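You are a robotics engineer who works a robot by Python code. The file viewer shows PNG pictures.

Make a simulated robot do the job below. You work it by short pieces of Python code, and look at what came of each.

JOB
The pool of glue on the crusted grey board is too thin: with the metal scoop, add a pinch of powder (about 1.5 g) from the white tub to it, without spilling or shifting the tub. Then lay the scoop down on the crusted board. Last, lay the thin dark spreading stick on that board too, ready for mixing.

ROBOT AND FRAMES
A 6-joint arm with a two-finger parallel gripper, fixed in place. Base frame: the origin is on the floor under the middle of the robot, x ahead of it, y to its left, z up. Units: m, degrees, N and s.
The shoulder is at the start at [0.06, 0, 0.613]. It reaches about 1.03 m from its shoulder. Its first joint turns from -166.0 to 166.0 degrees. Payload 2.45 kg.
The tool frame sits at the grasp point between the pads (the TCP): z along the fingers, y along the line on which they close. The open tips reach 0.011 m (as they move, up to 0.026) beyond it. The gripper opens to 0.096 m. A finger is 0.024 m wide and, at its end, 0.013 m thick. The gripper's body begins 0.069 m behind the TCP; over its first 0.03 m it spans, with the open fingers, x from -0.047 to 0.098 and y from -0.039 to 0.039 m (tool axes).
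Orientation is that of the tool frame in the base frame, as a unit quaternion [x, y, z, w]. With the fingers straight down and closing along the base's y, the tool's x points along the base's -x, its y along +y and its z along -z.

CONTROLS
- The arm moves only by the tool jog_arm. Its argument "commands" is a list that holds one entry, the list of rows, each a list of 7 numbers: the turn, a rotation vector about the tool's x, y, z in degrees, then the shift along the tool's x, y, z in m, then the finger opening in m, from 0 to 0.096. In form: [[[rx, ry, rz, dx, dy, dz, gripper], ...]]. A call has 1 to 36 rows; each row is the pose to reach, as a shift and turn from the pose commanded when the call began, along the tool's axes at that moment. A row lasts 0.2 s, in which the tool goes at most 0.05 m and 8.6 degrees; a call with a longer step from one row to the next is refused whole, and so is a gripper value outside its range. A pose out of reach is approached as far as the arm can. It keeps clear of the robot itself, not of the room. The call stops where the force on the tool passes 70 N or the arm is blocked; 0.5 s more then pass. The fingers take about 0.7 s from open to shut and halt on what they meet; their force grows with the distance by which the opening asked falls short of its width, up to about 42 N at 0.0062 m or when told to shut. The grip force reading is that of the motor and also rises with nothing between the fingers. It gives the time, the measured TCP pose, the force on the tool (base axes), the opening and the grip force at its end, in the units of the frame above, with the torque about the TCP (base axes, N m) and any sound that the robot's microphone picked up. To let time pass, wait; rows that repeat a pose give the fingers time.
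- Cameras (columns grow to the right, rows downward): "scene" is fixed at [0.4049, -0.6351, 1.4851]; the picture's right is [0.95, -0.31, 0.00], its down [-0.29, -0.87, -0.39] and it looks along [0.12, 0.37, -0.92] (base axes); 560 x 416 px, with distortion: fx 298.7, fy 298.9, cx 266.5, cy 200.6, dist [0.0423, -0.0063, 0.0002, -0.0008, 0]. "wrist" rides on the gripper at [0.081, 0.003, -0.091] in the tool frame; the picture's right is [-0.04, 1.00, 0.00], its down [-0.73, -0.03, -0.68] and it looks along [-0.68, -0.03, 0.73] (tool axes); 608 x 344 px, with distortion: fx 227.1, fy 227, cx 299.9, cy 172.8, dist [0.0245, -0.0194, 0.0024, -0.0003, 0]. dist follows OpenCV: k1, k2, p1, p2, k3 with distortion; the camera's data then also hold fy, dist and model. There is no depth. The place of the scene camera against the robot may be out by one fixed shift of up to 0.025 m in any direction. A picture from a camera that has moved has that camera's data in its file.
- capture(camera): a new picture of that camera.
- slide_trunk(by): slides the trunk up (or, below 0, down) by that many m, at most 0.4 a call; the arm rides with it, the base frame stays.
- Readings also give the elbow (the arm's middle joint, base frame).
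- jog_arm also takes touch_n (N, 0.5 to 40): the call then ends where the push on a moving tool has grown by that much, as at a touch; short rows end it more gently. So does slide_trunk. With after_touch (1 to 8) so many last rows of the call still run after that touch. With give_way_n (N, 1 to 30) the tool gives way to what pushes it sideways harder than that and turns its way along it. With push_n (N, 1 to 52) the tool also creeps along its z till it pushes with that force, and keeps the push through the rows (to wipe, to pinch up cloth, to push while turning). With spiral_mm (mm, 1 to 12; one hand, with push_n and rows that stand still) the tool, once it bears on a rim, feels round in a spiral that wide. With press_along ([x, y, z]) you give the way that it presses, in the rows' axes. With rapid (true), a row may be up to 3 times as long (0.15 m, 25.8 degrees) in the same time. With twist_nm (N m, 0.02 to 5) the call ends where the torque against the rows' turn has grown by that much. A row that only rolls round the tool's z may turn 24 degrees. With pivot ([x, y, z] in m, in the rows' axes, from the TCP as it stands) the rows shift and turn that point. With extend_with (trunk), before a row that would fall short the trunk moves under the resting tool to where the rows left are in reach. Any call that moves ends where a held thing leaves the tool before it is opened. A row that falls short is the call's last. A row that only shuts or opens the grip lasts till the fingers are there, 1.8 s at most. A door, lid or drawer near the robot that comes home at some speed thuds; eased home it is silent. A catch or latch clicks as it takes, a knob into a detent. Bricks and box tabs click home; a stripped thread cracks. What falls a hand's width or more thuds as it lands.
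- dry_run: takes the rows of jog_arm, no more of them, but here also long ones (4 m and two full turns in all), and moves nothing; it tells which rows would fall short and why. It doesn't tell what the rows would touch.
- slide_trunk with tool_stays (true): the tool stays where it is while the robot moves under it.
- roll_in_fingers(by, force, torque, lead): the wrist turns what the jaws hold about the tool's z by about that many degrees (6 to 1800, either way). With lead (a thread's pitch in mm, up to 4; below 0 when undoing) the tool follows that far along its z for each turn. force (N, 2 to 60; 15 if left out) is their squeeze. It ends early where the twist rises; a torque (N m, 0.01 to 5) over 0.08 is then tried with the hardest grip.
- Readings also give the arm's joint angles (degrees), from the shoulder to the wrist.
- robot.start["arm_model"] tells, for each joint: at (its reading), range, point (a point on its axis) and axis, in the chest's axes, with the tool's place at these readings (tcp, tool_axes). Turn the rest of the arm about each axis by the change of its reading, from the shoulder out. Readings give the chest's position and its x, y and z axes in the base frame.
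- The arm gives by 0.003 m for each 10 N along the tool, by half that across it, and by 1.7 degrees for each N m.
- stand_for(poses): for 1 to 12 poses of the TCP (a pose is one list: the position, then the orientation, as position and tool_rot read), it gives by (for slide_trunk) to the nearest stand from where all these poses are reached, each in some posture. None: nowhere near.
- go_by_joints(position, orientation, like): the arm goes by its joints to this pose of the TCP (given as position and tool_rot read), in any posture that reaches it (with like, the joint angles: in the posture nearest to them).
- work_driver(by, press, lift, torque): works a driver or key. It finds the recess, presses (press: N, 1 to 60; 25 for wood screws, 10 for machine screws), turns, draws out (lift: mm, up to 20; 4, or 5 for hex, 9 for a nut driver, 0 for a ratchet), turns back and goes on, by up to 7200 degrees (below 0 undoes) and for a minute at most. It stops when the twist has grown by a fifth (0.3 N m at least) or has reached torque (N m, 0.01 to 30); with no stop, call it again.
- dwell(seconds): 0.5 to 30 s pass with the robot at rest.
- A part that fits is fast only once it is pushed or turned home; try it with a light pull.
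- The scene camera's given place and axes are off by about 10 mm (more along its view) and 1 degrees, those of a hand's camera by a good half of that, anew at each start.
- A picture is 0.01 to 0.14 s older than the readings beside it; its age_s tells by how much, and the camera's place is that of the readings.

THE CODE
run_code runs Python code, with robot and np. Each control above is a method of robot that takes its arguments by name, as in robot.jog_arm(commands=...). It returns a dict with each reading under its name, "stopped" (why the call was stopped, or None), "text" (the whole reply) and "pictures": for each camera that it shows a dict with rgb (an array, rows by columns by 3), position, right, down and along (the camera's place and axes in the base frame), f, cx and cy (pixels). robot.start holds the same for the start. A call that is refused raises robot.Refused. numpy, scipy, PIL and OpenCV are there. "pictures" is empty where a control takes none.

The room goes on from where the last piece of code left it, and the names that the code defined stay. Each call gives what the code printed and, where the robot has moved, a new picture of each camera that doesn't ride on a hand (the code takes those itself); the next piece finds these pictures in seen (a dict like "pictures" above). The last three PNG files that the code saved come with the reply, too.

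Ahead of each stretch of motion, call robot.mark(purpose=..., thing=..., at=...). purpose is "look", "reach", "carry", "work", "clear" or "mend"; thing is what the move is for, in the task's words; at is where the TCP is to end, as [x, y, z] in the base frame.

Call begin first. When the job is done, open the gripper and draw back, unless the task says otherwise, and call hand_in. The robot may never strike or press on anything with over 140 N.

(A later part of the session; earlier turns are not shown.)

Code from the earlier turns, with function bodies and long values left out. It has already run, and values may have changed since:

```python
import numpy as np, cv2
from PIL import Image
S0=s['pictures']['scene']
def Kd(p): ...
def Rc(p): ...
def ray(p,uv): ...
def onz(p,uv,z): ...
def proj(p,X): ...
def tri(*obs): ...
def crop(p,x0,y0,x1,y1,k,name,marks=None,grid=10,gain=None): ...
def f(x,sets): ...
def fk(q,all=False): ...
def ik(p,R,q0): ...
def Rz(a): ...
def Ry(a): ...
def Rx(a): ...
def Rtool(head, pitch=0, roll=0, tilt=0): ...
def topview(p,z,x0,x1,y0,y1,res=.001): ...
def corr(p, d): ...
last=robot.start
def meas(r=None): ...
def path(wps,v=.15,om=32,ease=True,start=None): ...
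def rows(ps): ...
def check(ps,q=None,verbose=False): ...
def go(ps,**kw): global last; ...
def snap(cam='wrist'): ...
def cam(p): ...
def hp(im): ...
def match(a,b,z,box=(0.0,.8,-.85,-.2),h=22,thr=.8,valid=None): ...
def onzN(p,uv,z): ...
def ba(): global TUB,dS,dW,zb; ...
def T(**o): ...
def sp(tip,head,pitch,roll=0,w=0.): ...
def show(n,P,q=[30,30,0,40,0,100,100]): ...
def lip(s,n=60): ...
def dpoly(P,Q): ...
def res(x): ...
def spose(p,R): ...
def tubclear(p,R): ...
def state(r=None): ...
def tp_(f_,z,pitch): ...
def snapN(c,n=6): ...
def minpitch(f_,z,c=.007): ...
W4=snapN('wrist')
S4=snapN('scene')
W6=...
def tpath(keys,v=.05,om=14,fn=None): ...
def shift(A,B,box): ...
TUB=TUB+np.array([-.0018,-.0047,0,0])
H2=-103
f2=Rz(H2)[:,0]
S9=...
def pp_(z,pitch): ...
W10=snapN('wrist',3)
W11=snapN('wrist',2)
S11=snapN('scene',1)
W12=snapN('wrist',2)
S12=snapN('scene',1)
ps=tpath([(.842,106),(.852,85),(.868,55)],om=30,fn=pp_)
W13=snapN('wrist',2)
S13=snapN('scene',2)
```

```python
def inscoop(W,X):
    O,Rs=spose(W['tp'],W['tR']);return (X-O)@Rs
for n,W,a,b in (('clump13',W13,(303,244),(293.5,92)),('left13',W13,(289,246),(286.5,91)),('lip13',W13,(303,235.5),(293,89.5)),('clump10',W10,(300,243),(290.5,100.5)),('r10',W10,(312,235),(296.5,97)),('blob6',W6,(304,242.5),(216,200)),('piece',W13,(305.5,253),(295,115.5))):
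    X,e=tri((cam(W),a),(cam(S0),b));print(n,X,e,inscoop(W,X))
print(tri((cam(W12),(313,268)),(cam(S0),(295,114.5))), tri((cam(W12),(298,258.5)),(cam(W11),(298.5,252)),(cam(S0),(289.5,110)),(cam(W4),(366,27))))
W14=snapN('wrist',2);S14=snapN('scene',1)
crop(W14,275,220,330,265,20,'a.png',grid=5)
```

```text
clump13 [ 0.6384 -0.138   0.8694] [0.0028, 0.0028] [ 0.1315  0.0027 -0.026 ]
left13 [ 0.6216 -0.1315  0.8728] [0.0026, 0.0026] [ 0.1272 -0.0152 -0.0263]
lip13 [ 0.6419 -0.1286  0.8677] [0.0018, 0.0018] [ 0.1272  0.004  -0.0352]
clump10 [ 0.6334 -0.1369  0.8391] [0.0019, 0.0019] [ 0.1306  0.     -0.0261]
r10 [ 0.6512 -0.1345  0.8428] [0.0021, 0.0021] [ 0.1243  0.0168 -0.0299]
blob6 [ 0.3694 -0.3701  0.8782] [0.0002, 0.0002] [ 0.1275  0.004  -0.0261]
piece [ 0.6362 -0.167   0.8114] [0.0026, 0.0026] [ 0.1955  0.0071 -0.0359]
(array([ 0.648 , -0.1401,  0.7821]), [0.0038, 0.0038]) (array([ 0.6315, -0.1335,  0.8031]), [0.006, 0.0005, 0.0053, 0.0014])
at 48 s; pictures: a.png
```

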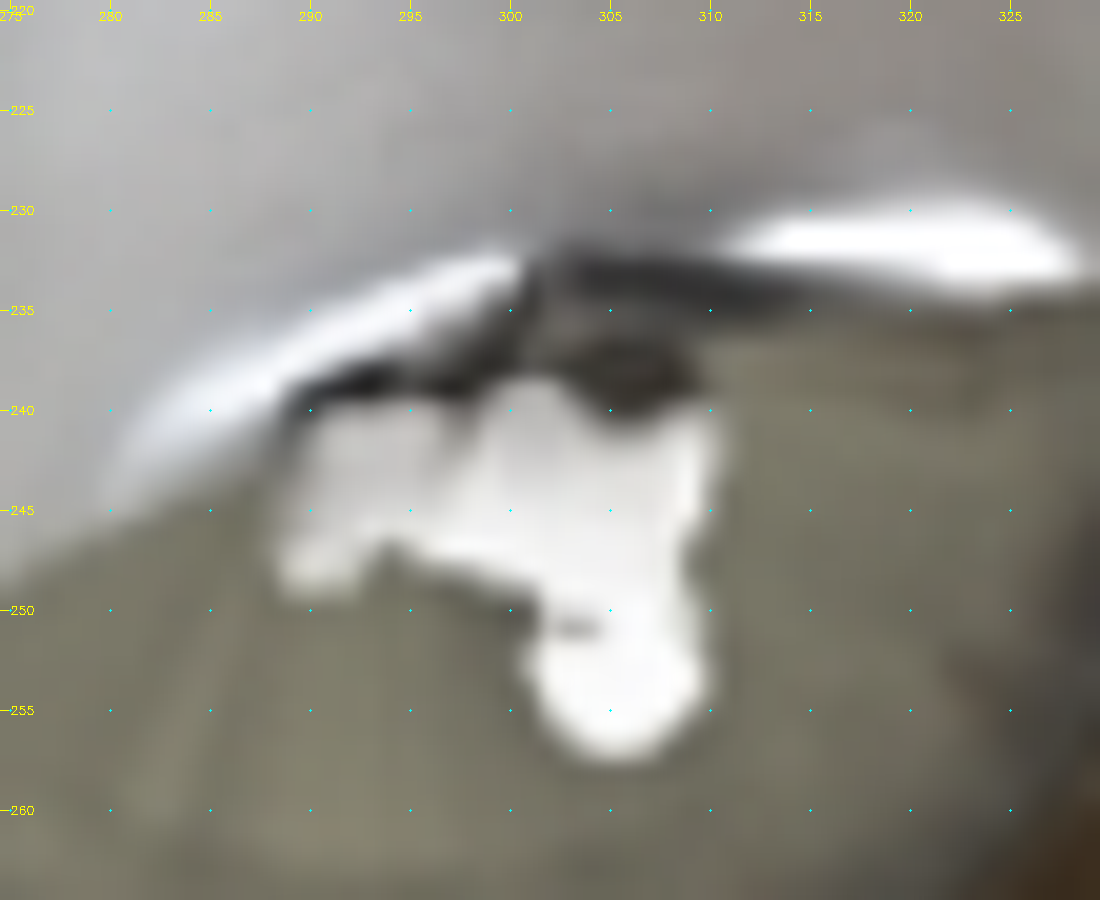

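```python
pt=np.array([.633,-.136,0])-f2*.016
ps=path([pp_(.852,78),pp_(.842,100)],om=32)
P=ps[-1];Rs=spose(P[0],P[1])[1];d=Rs@np.array([.6,0,.8]);print(d)
ps+=[(P[0]+d*a,P[1],0.) for a in (-.012,.012,-.012,.012,-.012,.012,0,0,0)];check(ps)
robot.mark(purpose='work',thing='shake the pinch of powder off the scoop into the pool of glue',at=[float(a) for a in P[0]])
go(ps)
W15=snapN('wrist',2);S15=snapN('scene',1)
crop(W15,245,190,355,275,11,'a.png')
```

```text
[-0.1538 -0.6661 -0.7298]
19 rows; err 0.0000 margin 11.2 [ 39.  25.   0.  65.  91. 103.  93.]
time_s: 51.9
position: [0.6186, -0.179, 1.0195]
tool_rot: [0.601, 0.358, 0.599, -0.39]
force: [0.4, 0.3, -2.0]
mean force: [0.16, 0.66, -0.71]
moment: [-0.05, -0.02, -0.01]
width: 0.0218
gripper_force: 41.6
joint angles: [39.3, 24.9, 0.0, 64.9, 91.3, 103.1, 92.7]
elbow: [0.2229, -0.137, 0.9733]
joints allow a turn about the tool's z of: [80.0, -260.0]
trunk travel left (down, up): [-0.148, 0.002]
chest position: [-0.0005, -0.0003, 0.6119]
chest axes: [[1.0, 0.0, -0.0002], [0.0, 1.0, 0.0001], [0.0002, -0.0001, 1.0]]
err [-0.0014 -0.0003 -0.0001] [ 0.0987 -0.0224  0.0701]
at 52 s; pictures: scene, a.png
```

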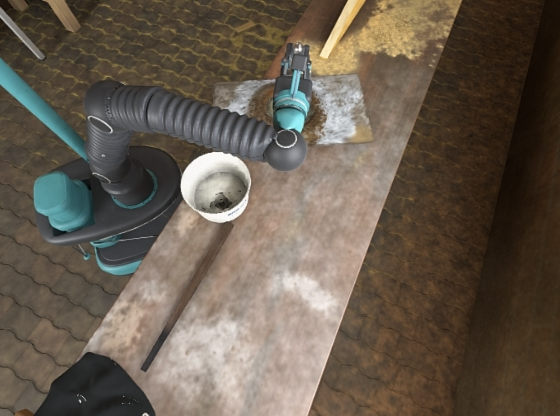

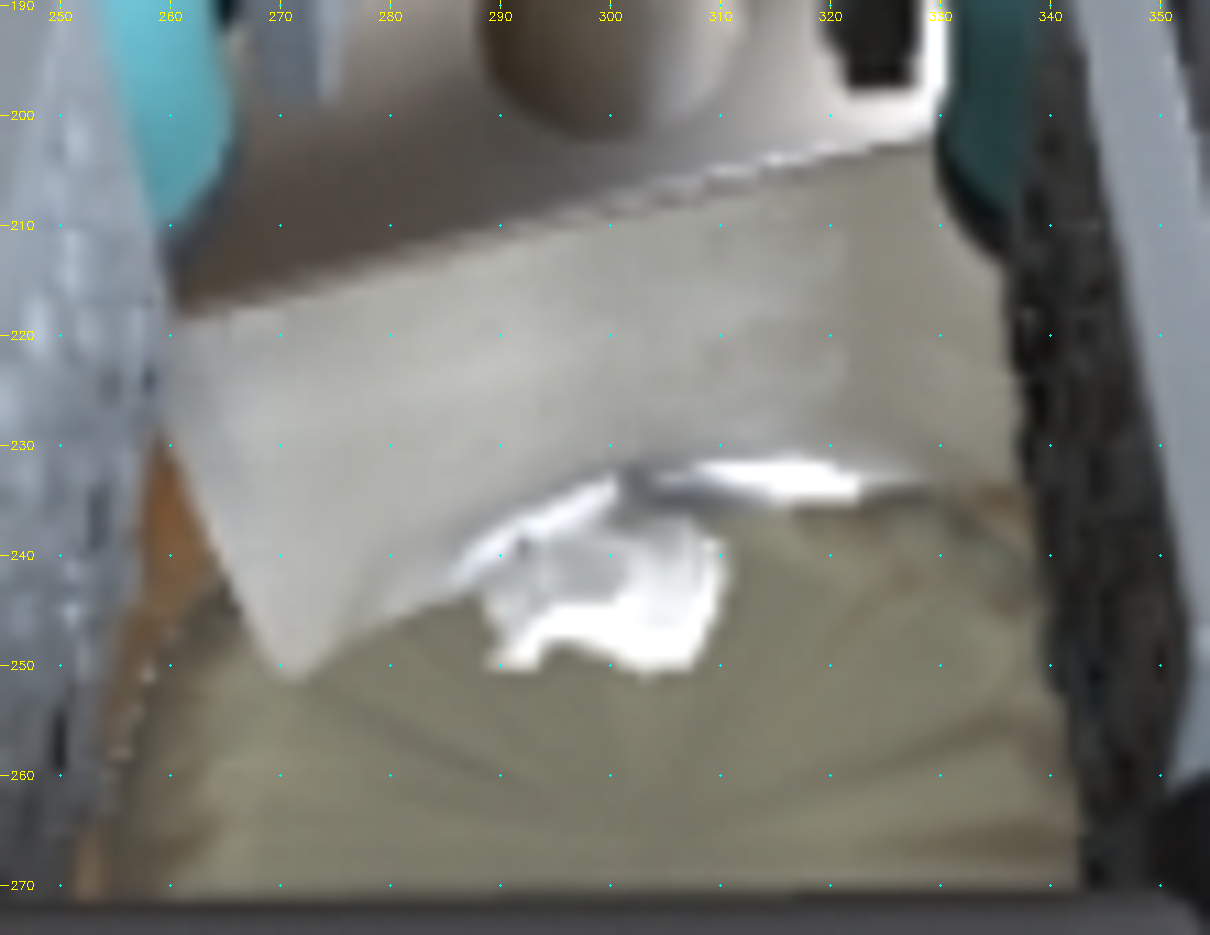

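```python
P=pp_(.845,104);up=np.array([0,0,1.])
ps=[(P[0]+up*a,P[1],0.) for a in (.035,.085,0,.085,0,.01,.01,.01)];check(ps)
go(ps,rapid=True)
W16=snapN('wrist',2);S16=snapN('scene',1)
crop(W16,245,190,355,275,11,'a.png');crop(W16,0,0,608,344,2,'c.png',grid=40)
```

```text
8 rows; err 0.0000 margin 10.9 [ 40.  26.   0.  64.  95. 104.  94.]
time_s: 53.8
position: [0.6149, -0.1903, 1.0244]
tool_rot: [0.582, 0.341, 0.615, -0.408]
force: [0.2, 1.1, -1.2]
mean force: [0.27, -0.06, -0.76]
moment: [-0.06, 0.03, -0.01]
width: 0.0218
gripper_force: 42.0
joint angles: [40.3, 25.6, 0.0, 65.2, 95.0, 104.1, 93.6]
elbow: [0.2241, -0.1386, 0.971]
joints allow a turn about the tool's z of: [70.0, -260.0]
trunk travel left (down, up): [-0.148, 0.002]
chest position: [-0.0005, -0.0003, 0.6119]
chest axes: [[1.0, 0.0, -0.0001], [0.0, 1.0, 0.0001], [0.0001, -0.0001, 1.0]]
err [-0.0023  0.0003 -0.0035] [ 0.1121 -0.0398  0.1989]
at 55 s; pictures: scene, a.png, c.png
```

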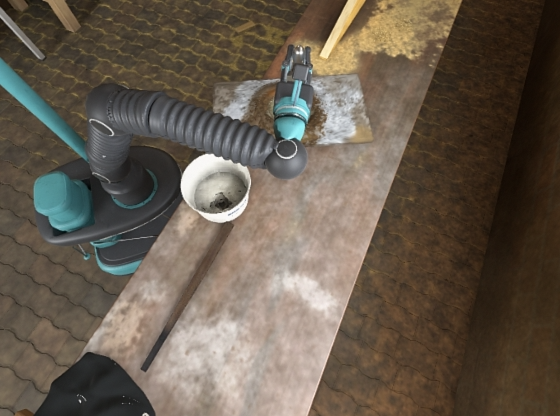

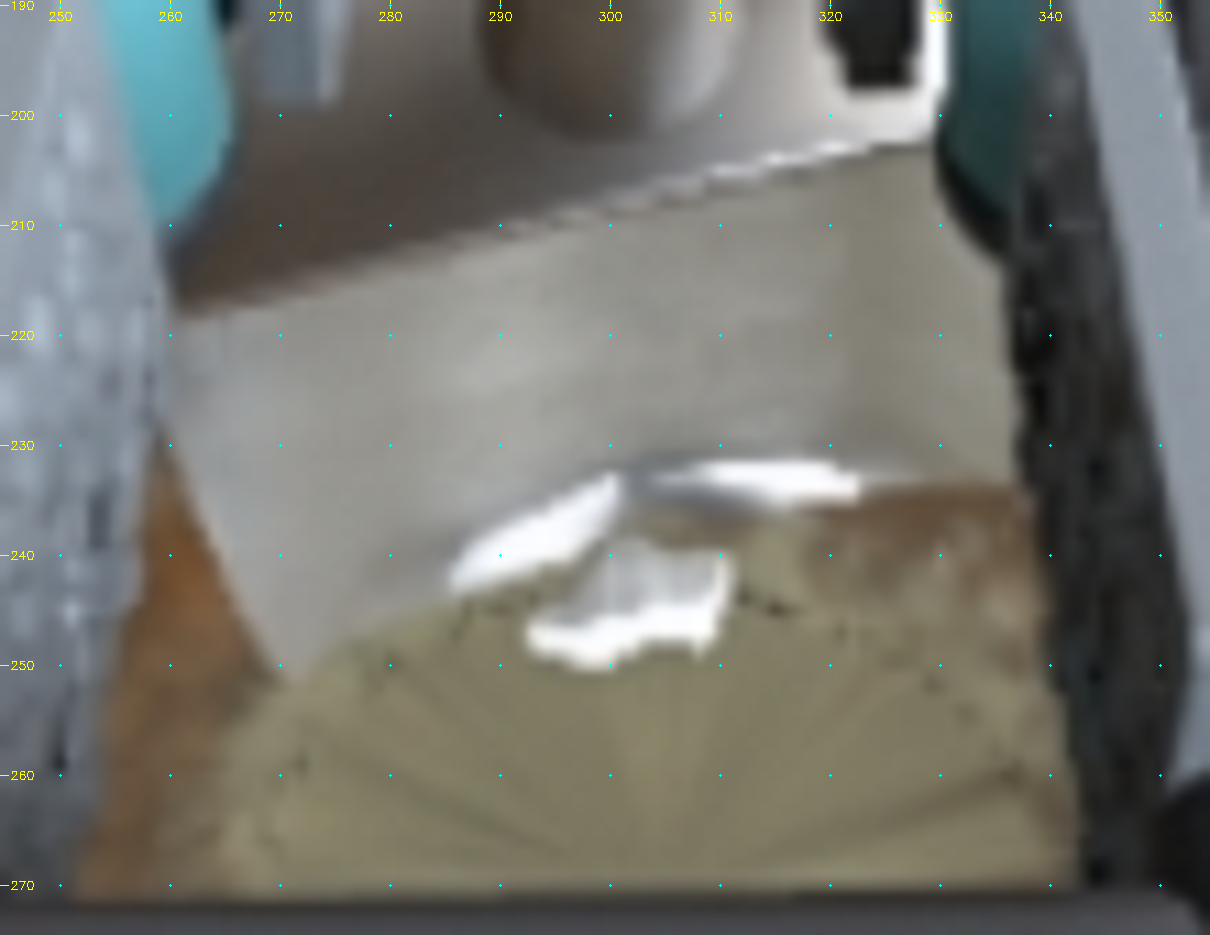

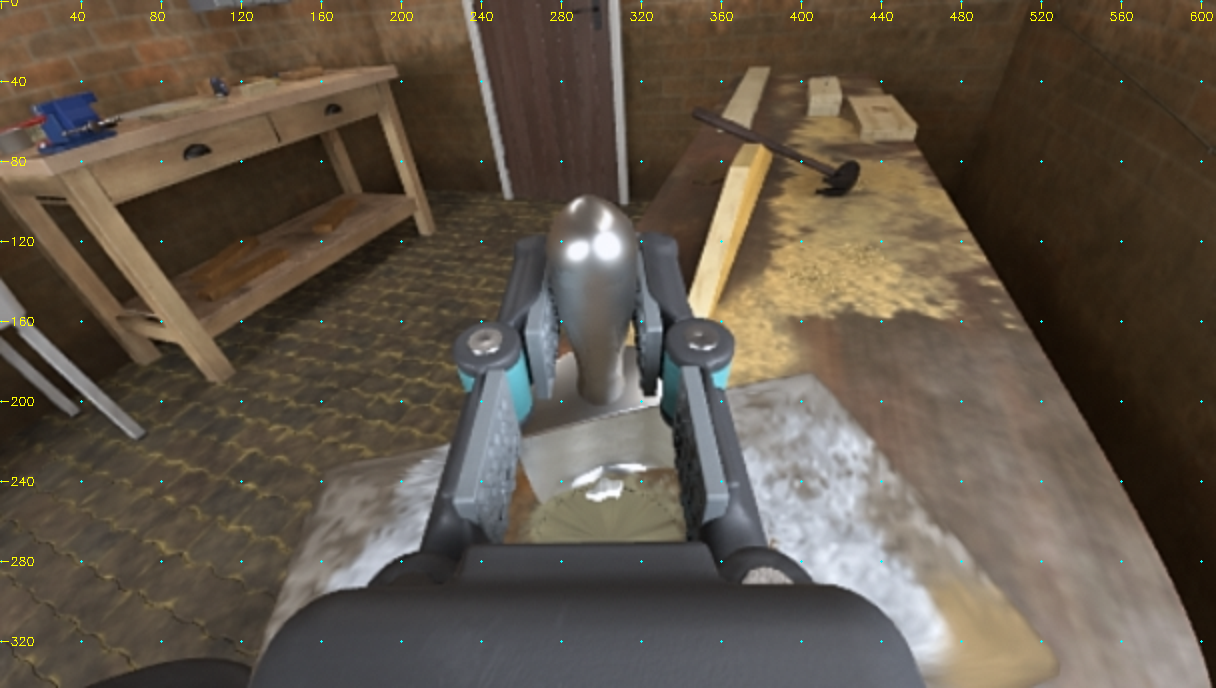

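```python
def armclear(q):
    _,_,P=fk(q,True);a=np.linspace(0,2*np.pi,60);rim=np.c_[TUB[0]+.077*np.cos(a),TUB[1]+.077*np.sin(a),np.full(60,TUB[2])]
    return dpoly(np.array([P[3],P[4]]),rim).min()-.043,dpoly(np.array([P[1],P[2]]),rim).min()-.06,P[4][2]-.06-.8
pt=np.array([.633,-.136,0])-f2*.008
P=pp_(.85,113);d=up*.93-f2*.37
ps=[(pp_(.858,108)[0]+d*.01,pp_(.858,108)[1],0.)]+[(P[0]+d*a,P[1],0.) for a in (.055,.105,0,.105,0,.105,0,.004,.004,.004)];check(ps)
q=ik(P[0],P[1],last['joint angles'])[0];ac=armclear(q);print(ac,armclear(np.array(last['joint angles'])))
if ac[0]>.028:
    go(ps,rapid=True)
    W17=snapN('wrist',2);S17=snapN('scene',1)
    crop(W17,245,190,355,275,11,'a.png');crop(S17,240,50,340,150,10,'b.png')
```

```text
11 rows; err 0.0000 margin 7.9 [ 43.  28.   0.  69. 102. 107.  93.]
(np.float64(0.0331637954502466), np.float64(0.11185990748259869), np.float64(0.09484719040760958)) (np.float64(0.07449351219738637), np.float64(0.12903933305513915), np.float64(0.14440633749000087))
time_s: 57.4
position: [0.609, -0.2235, 1.0119]
tool_rot: [0.54, 0.3, 0.649, -0.444]
force: [0.4, 0.4, -1.1]
mean force: [-0.07, -0.16, -1.44]
moment: [-0.04, 0.04, -0.03]
width: 0.0218
gripper_force: 42.0
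joint angles: [42.5, 27.6, 0.0, 69.0, 102.3, 107.0, 92.5]
elbow: [0.2303, -0.1545, 0.9623]
joints allow a turn about the tool's z of: [80.0, -260.0]
trunk travel left (down, up): [-0.148, 0.002]
chest position: [-0.0005, -0.0003, 0.6119]
chest axes: [[1.0, 0.0, -0.0001], [0.0, 1.0, 0.0001], [0.0001, -0.0001, 1.0]]
err [-0.0009 -0.001  -0.0012] [-0.069   0.0596  0.0549]
at 58 s; pictures: scene, a.png, b.png
```

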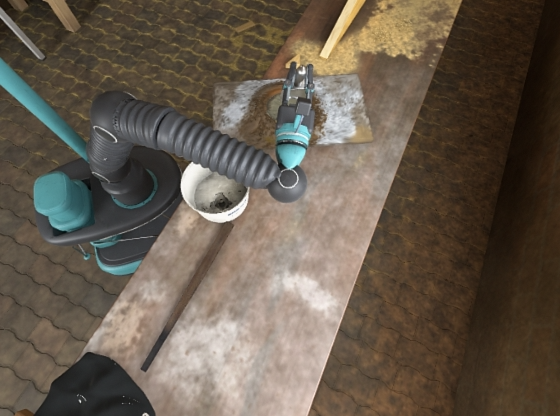

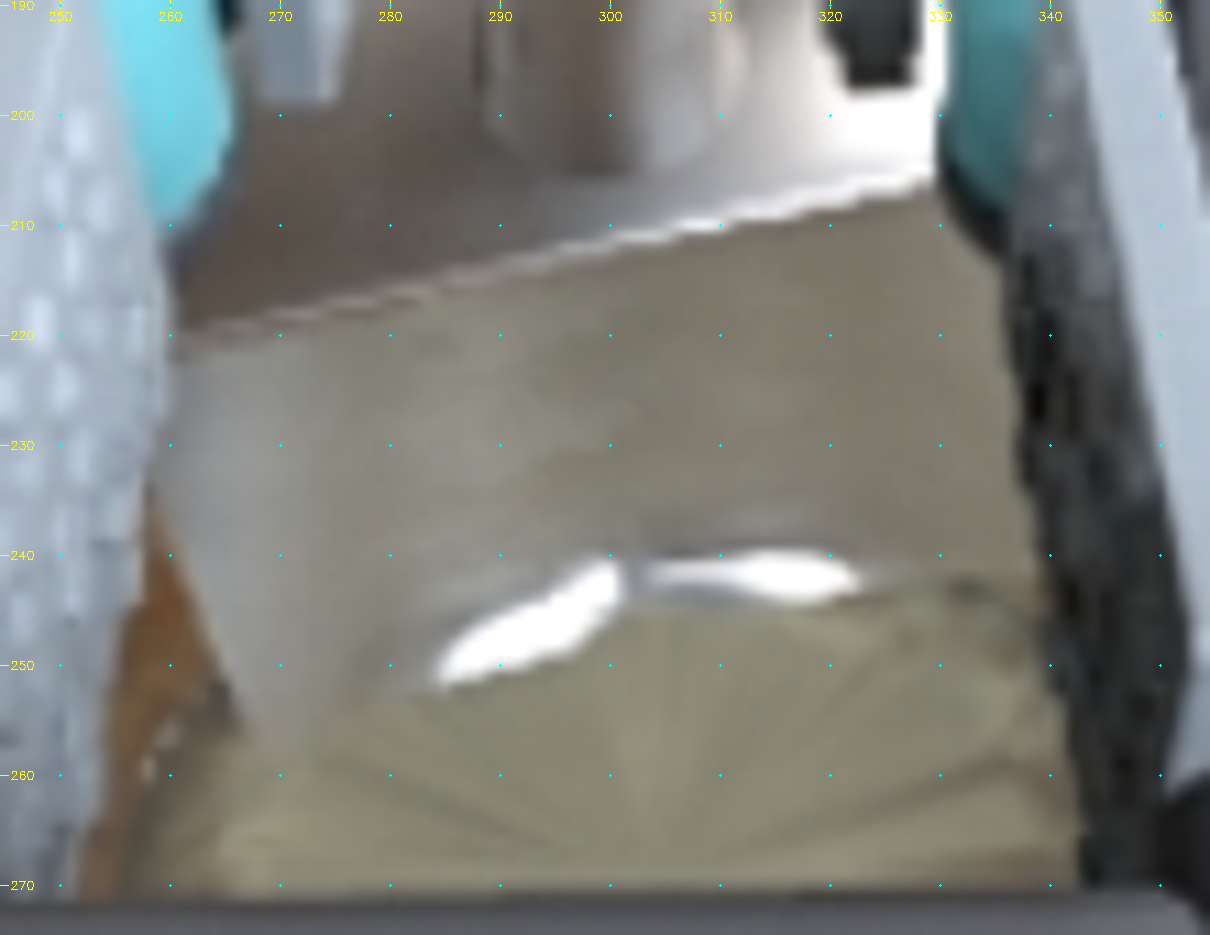

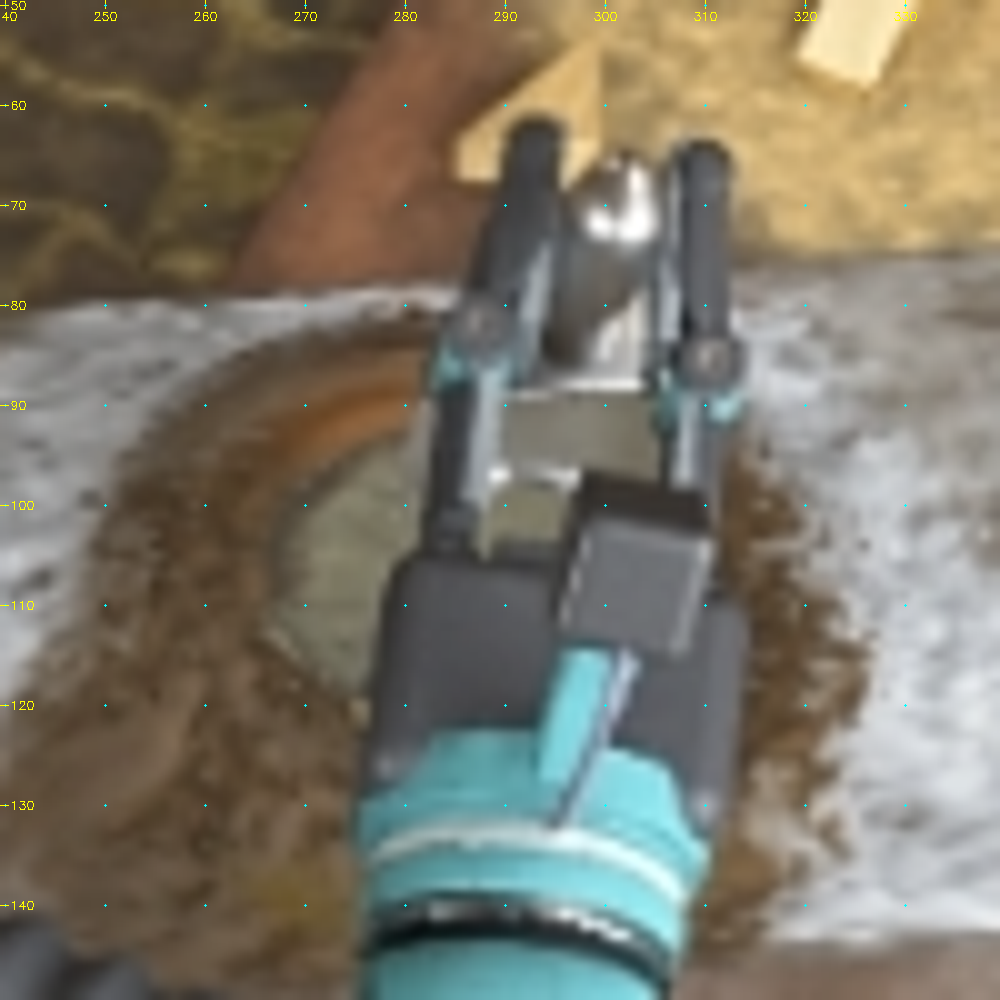

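```python
ps=path([pp_(.865,85),sp([.60,-.145,.875],H2,48)],om=32);check(ps)
robot.mark(purpose='carry',thing='emptied metal scoop',at=[float(a) for a in ps[-1][0]])
go(ps)
W18=snapN('wrist',2);S18=snapN('scene',2)
crop(W18,0,0,608,344,3,'a.png',grid=20);crop(S18,255,85,325,150,16,'b.png',grid=5);crop(S18,170,40,390,260,6,'c.png')
```

```text
13 rows; err 0.0000 margin 8.5 [ 19.  21.   0.  42.  40. 102. 105.]
time_s: 61.1
position: [0.6191, -0.0451, 1.0322]
tool_rot: [0.766, 0.537, 0.328, -0.129]
force: [-0.2, -0.3, 0.0]
moment: [0.03, 0.0, 0.0]
width: 0.0218
gripper_force: 41.8
joint angles: [19.2, 20.5, 0.0, 42.5, 40.7, 101.5, 104.8]
elbow: [0.2337, -0.0588, 0.9884]
joints allow a turn about the tool's z of: [60.0, -270.0]
trunk travel left (down, up): [-0.148, 0.002]
chest position: [-0.0005, -0.0002, 0.6119]
chest axes: [[1.0, 0.0, -0.0001], [0.0, 1.0, 0.0], [0.0001, 0.0, 1.0]]
err [-0.001  -0.0008  0.0002] [ 0.29   -0.0964 -0.1889]
at 62 s; pictures: scene, a.png, b.png, c.png
```

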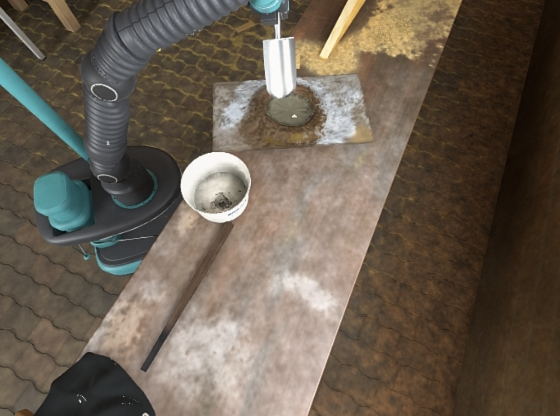

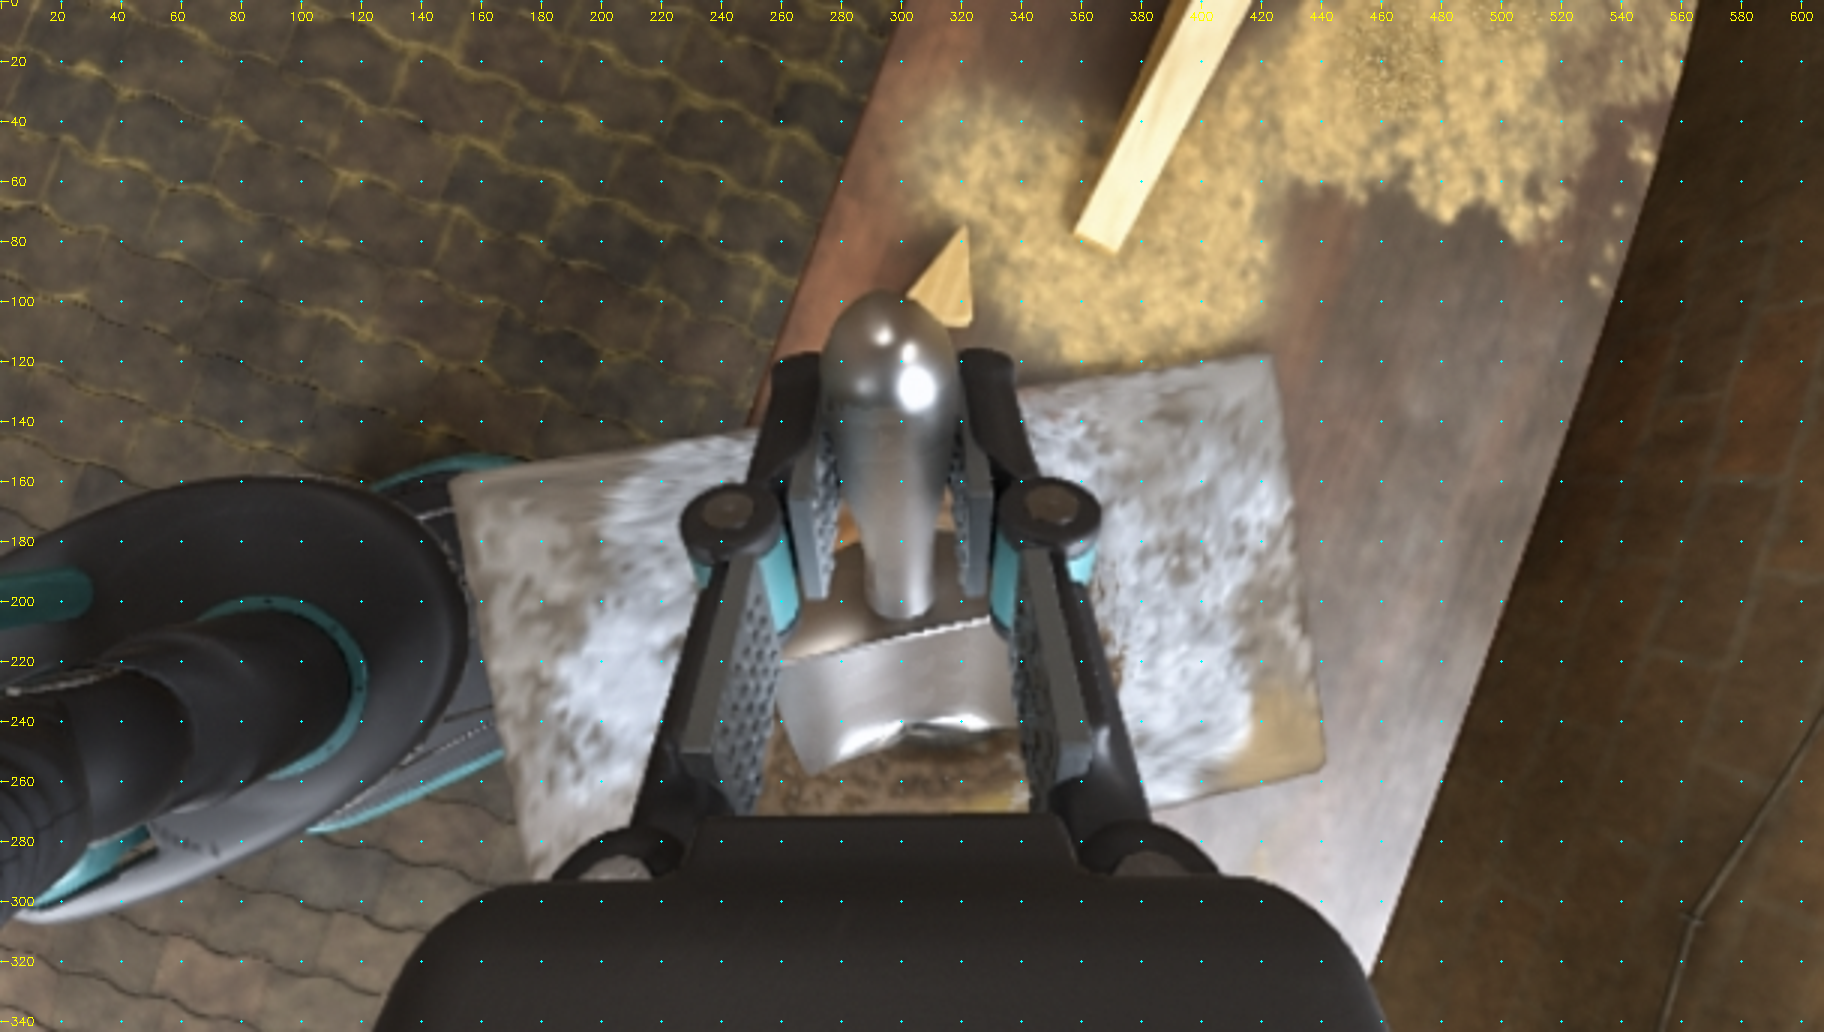

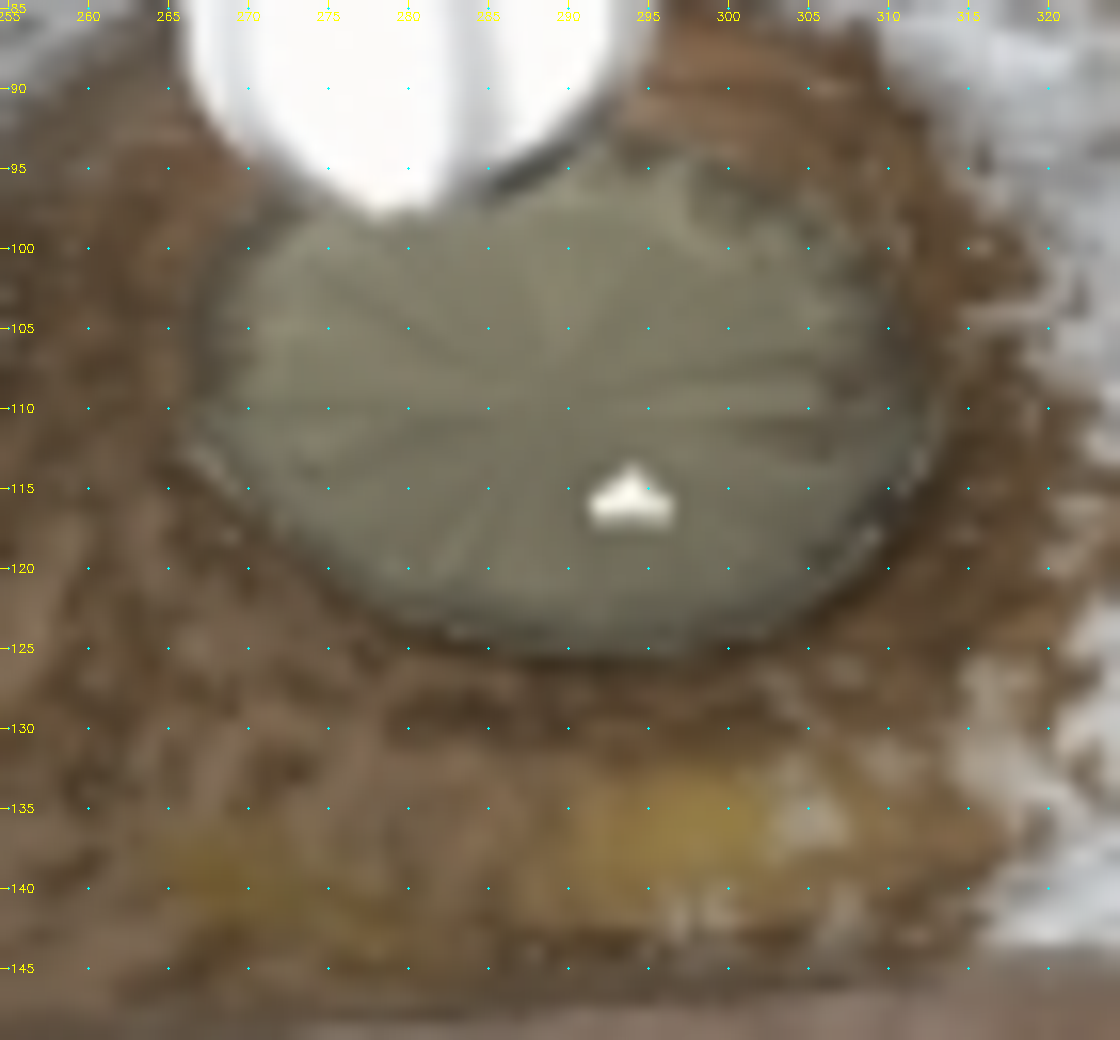

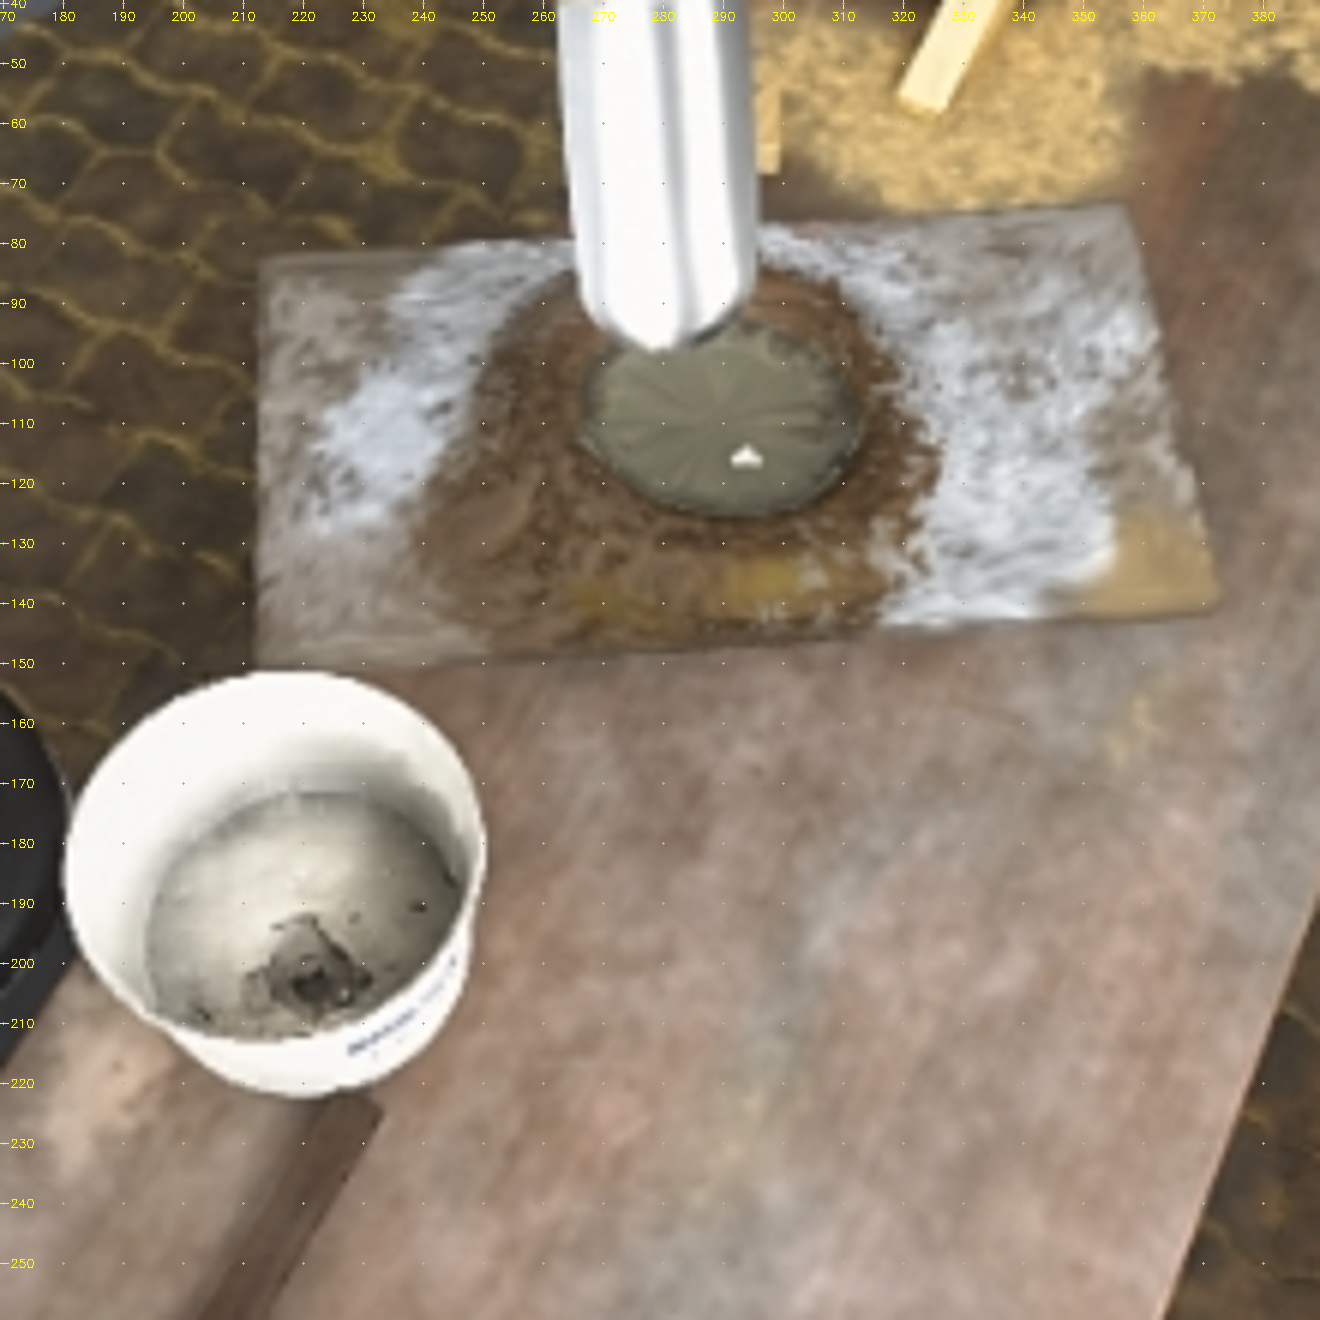

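```python
def diffimg(A,B):
    a=A['rgb'].astype('f4');b=B['rgb'].astype('f4');g=np.median((b+5)/(a+5),axis=(0,1));d=b-a*g
    q=dict(B);q['rgb']=np.clip(128+d*3,0,255).astype(np.uint8);return q
S18=snapN('scene',4)
crop(diffimg(S0,S18),100,0,480,416,3,'a.png',grid=20)
crop(diffimg(S13,S18),190,50,390,230,6,'b.png',grid=20)
Image.fromarray(np.vstack([np.hstack([topview(cam(v),.805,.36,.90,-.34,.14,.0006) for v in vs]) for vs in ((W10,W18),)])).save('c.png')
for S in (S0,S9,S13,S18): print(S['rgb'][102:120,274:288].mean((0,1)),S['rgb'][160:200,280:320].mean((0,1)))
```

```text
[120.869  116.3492  95.7381] [159.2406 141.705  128.7375]
[115.869  112.3889  93.3333] [156.8856 139.6006 126.7044]
[118.5675 114.9802  95.6548] [157.9325 140.5969 127.7644]
[121.5079 117.623   98.1746] [157.1806 139.8394 126.9513]
at 66 s; pictures: a.png, b.png, c.png
```

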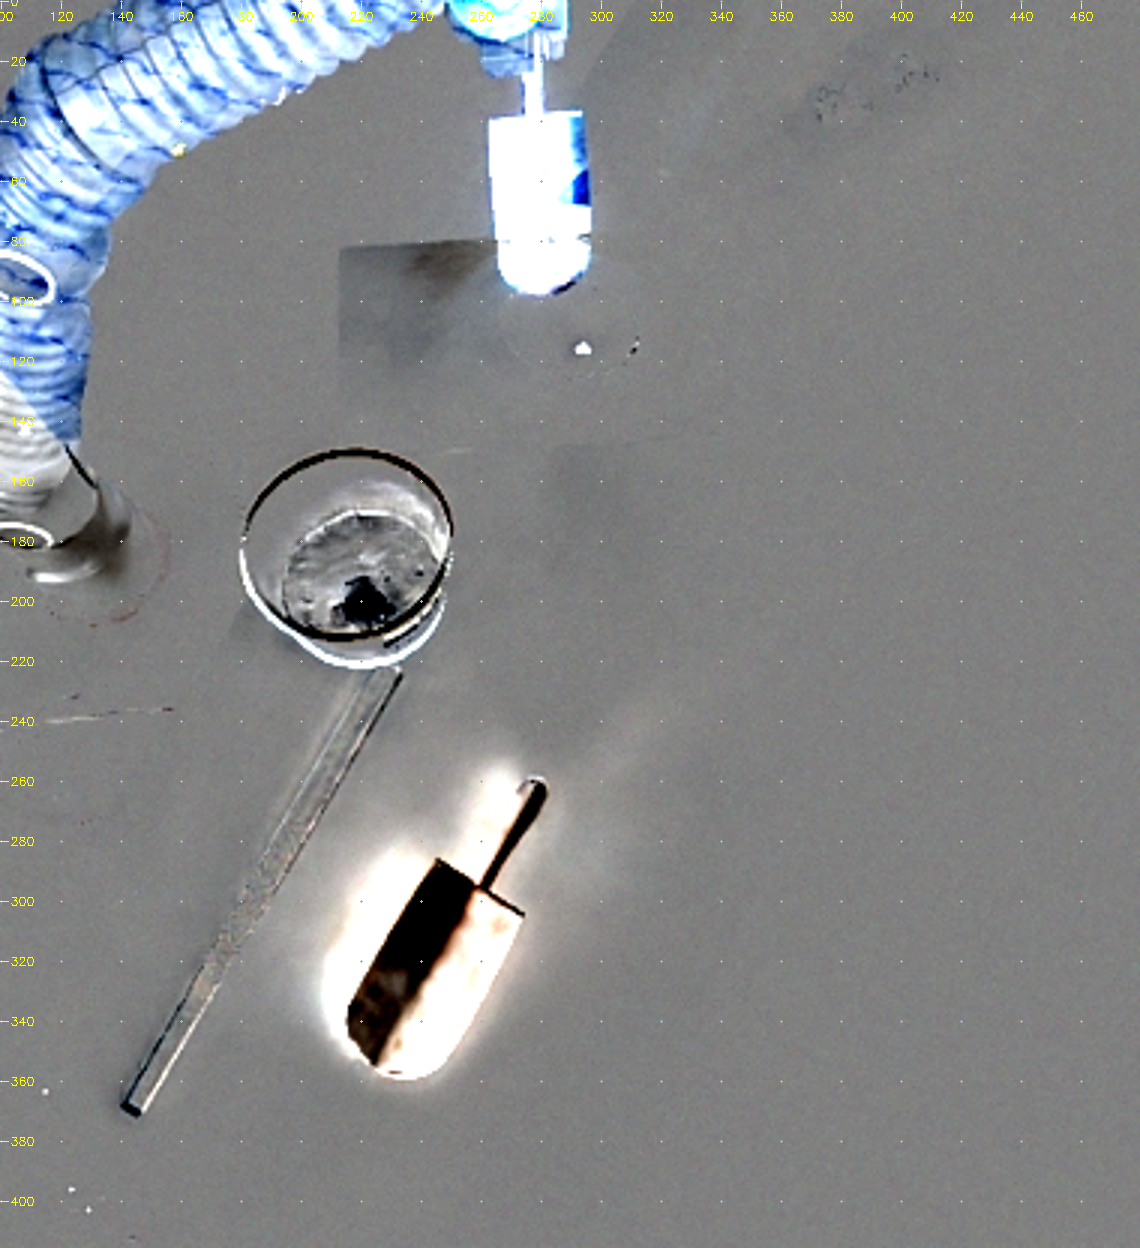

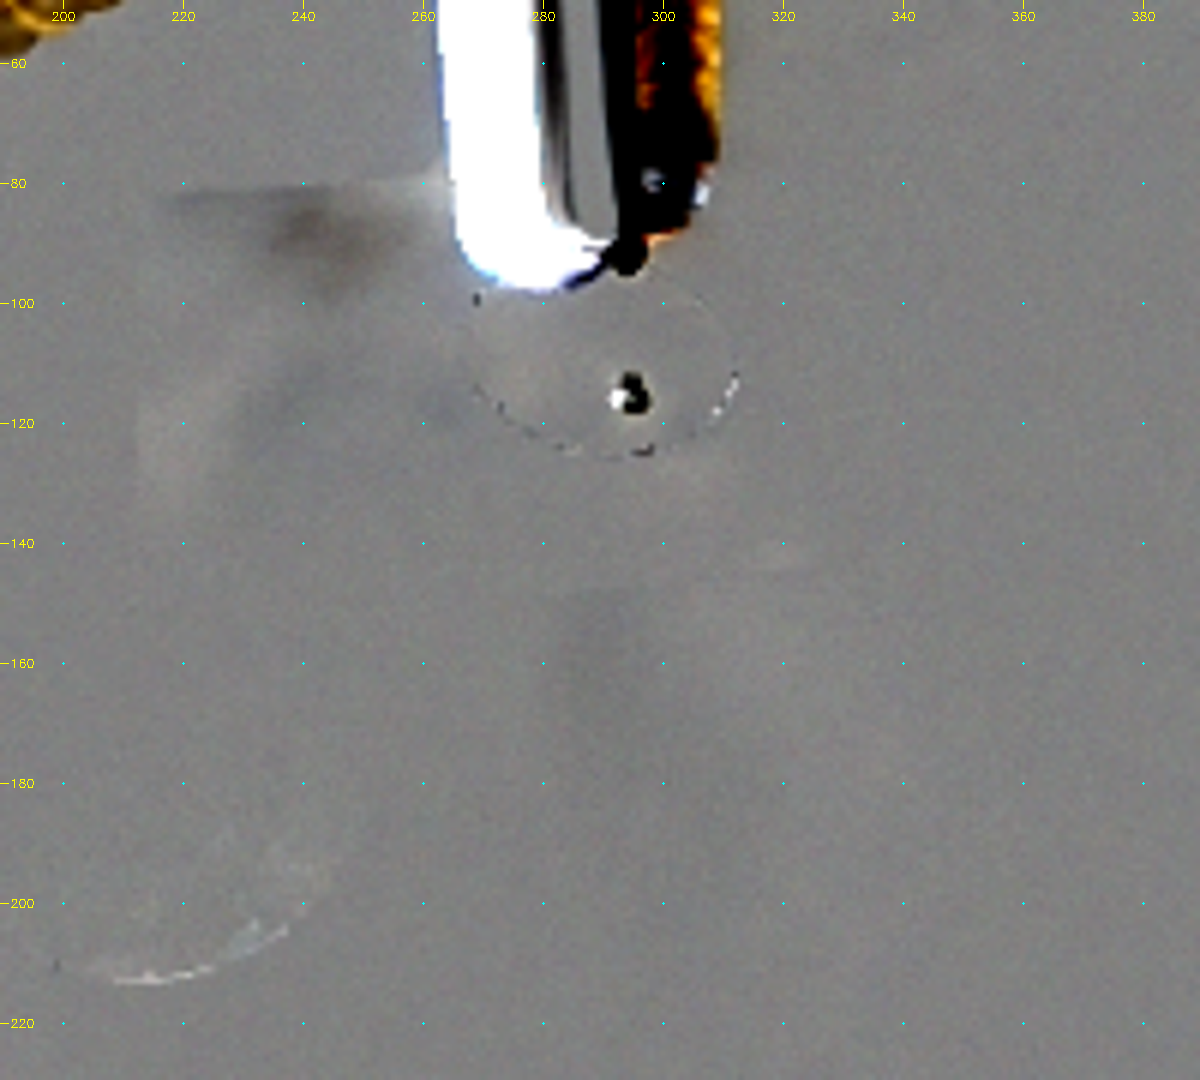

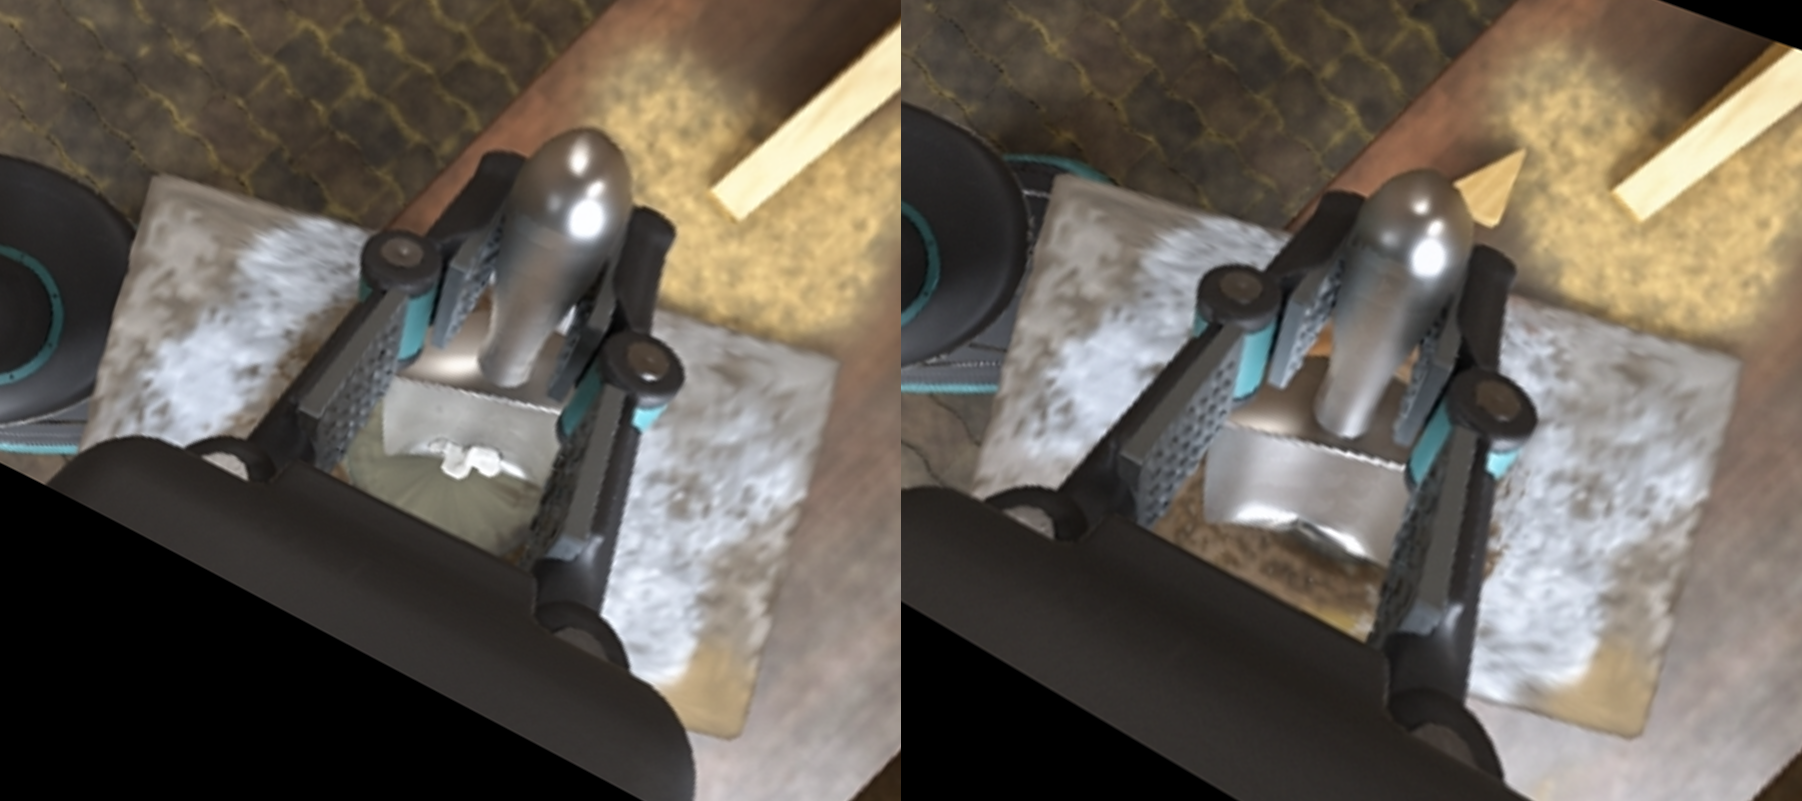

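```python
import time
seq=[S0,S9,S13,S14,S18]
for i in range(3):
    time.sleep(1.5);seq.append(snap('scene'))
t=[cv2.resize(S['rgb'][88:130,262:318],None,fx=8,fy=8,interpolation=cv2.INTER_CUBIC) for S in seq]
Image.fromarray(np.vstack([np.hstack(t[:4]),np.hstack(t[4:])])).save('a.png')
t=[cv2.resize(S['rgb'][350:416,90:150],None,fx=6,fy=6,interpolation=cv2.INTER_CUBIC) for S in (S0,S4,S9,S18)]
Image.fromarray(np.hstack(t)).save('b.png')
for S in seq: print(np.clip(S['rgb'][108:122,286:302].astype(float).mean(2)-125,0,None).sum()/125)
```

```text
0.0
0.0
16.226666666666667
16.285333333333337
7.738666666666666
7.765333333333334
7.730666666666667
7.746666666666667
at 67 s; pictures: a.png, b.png
```

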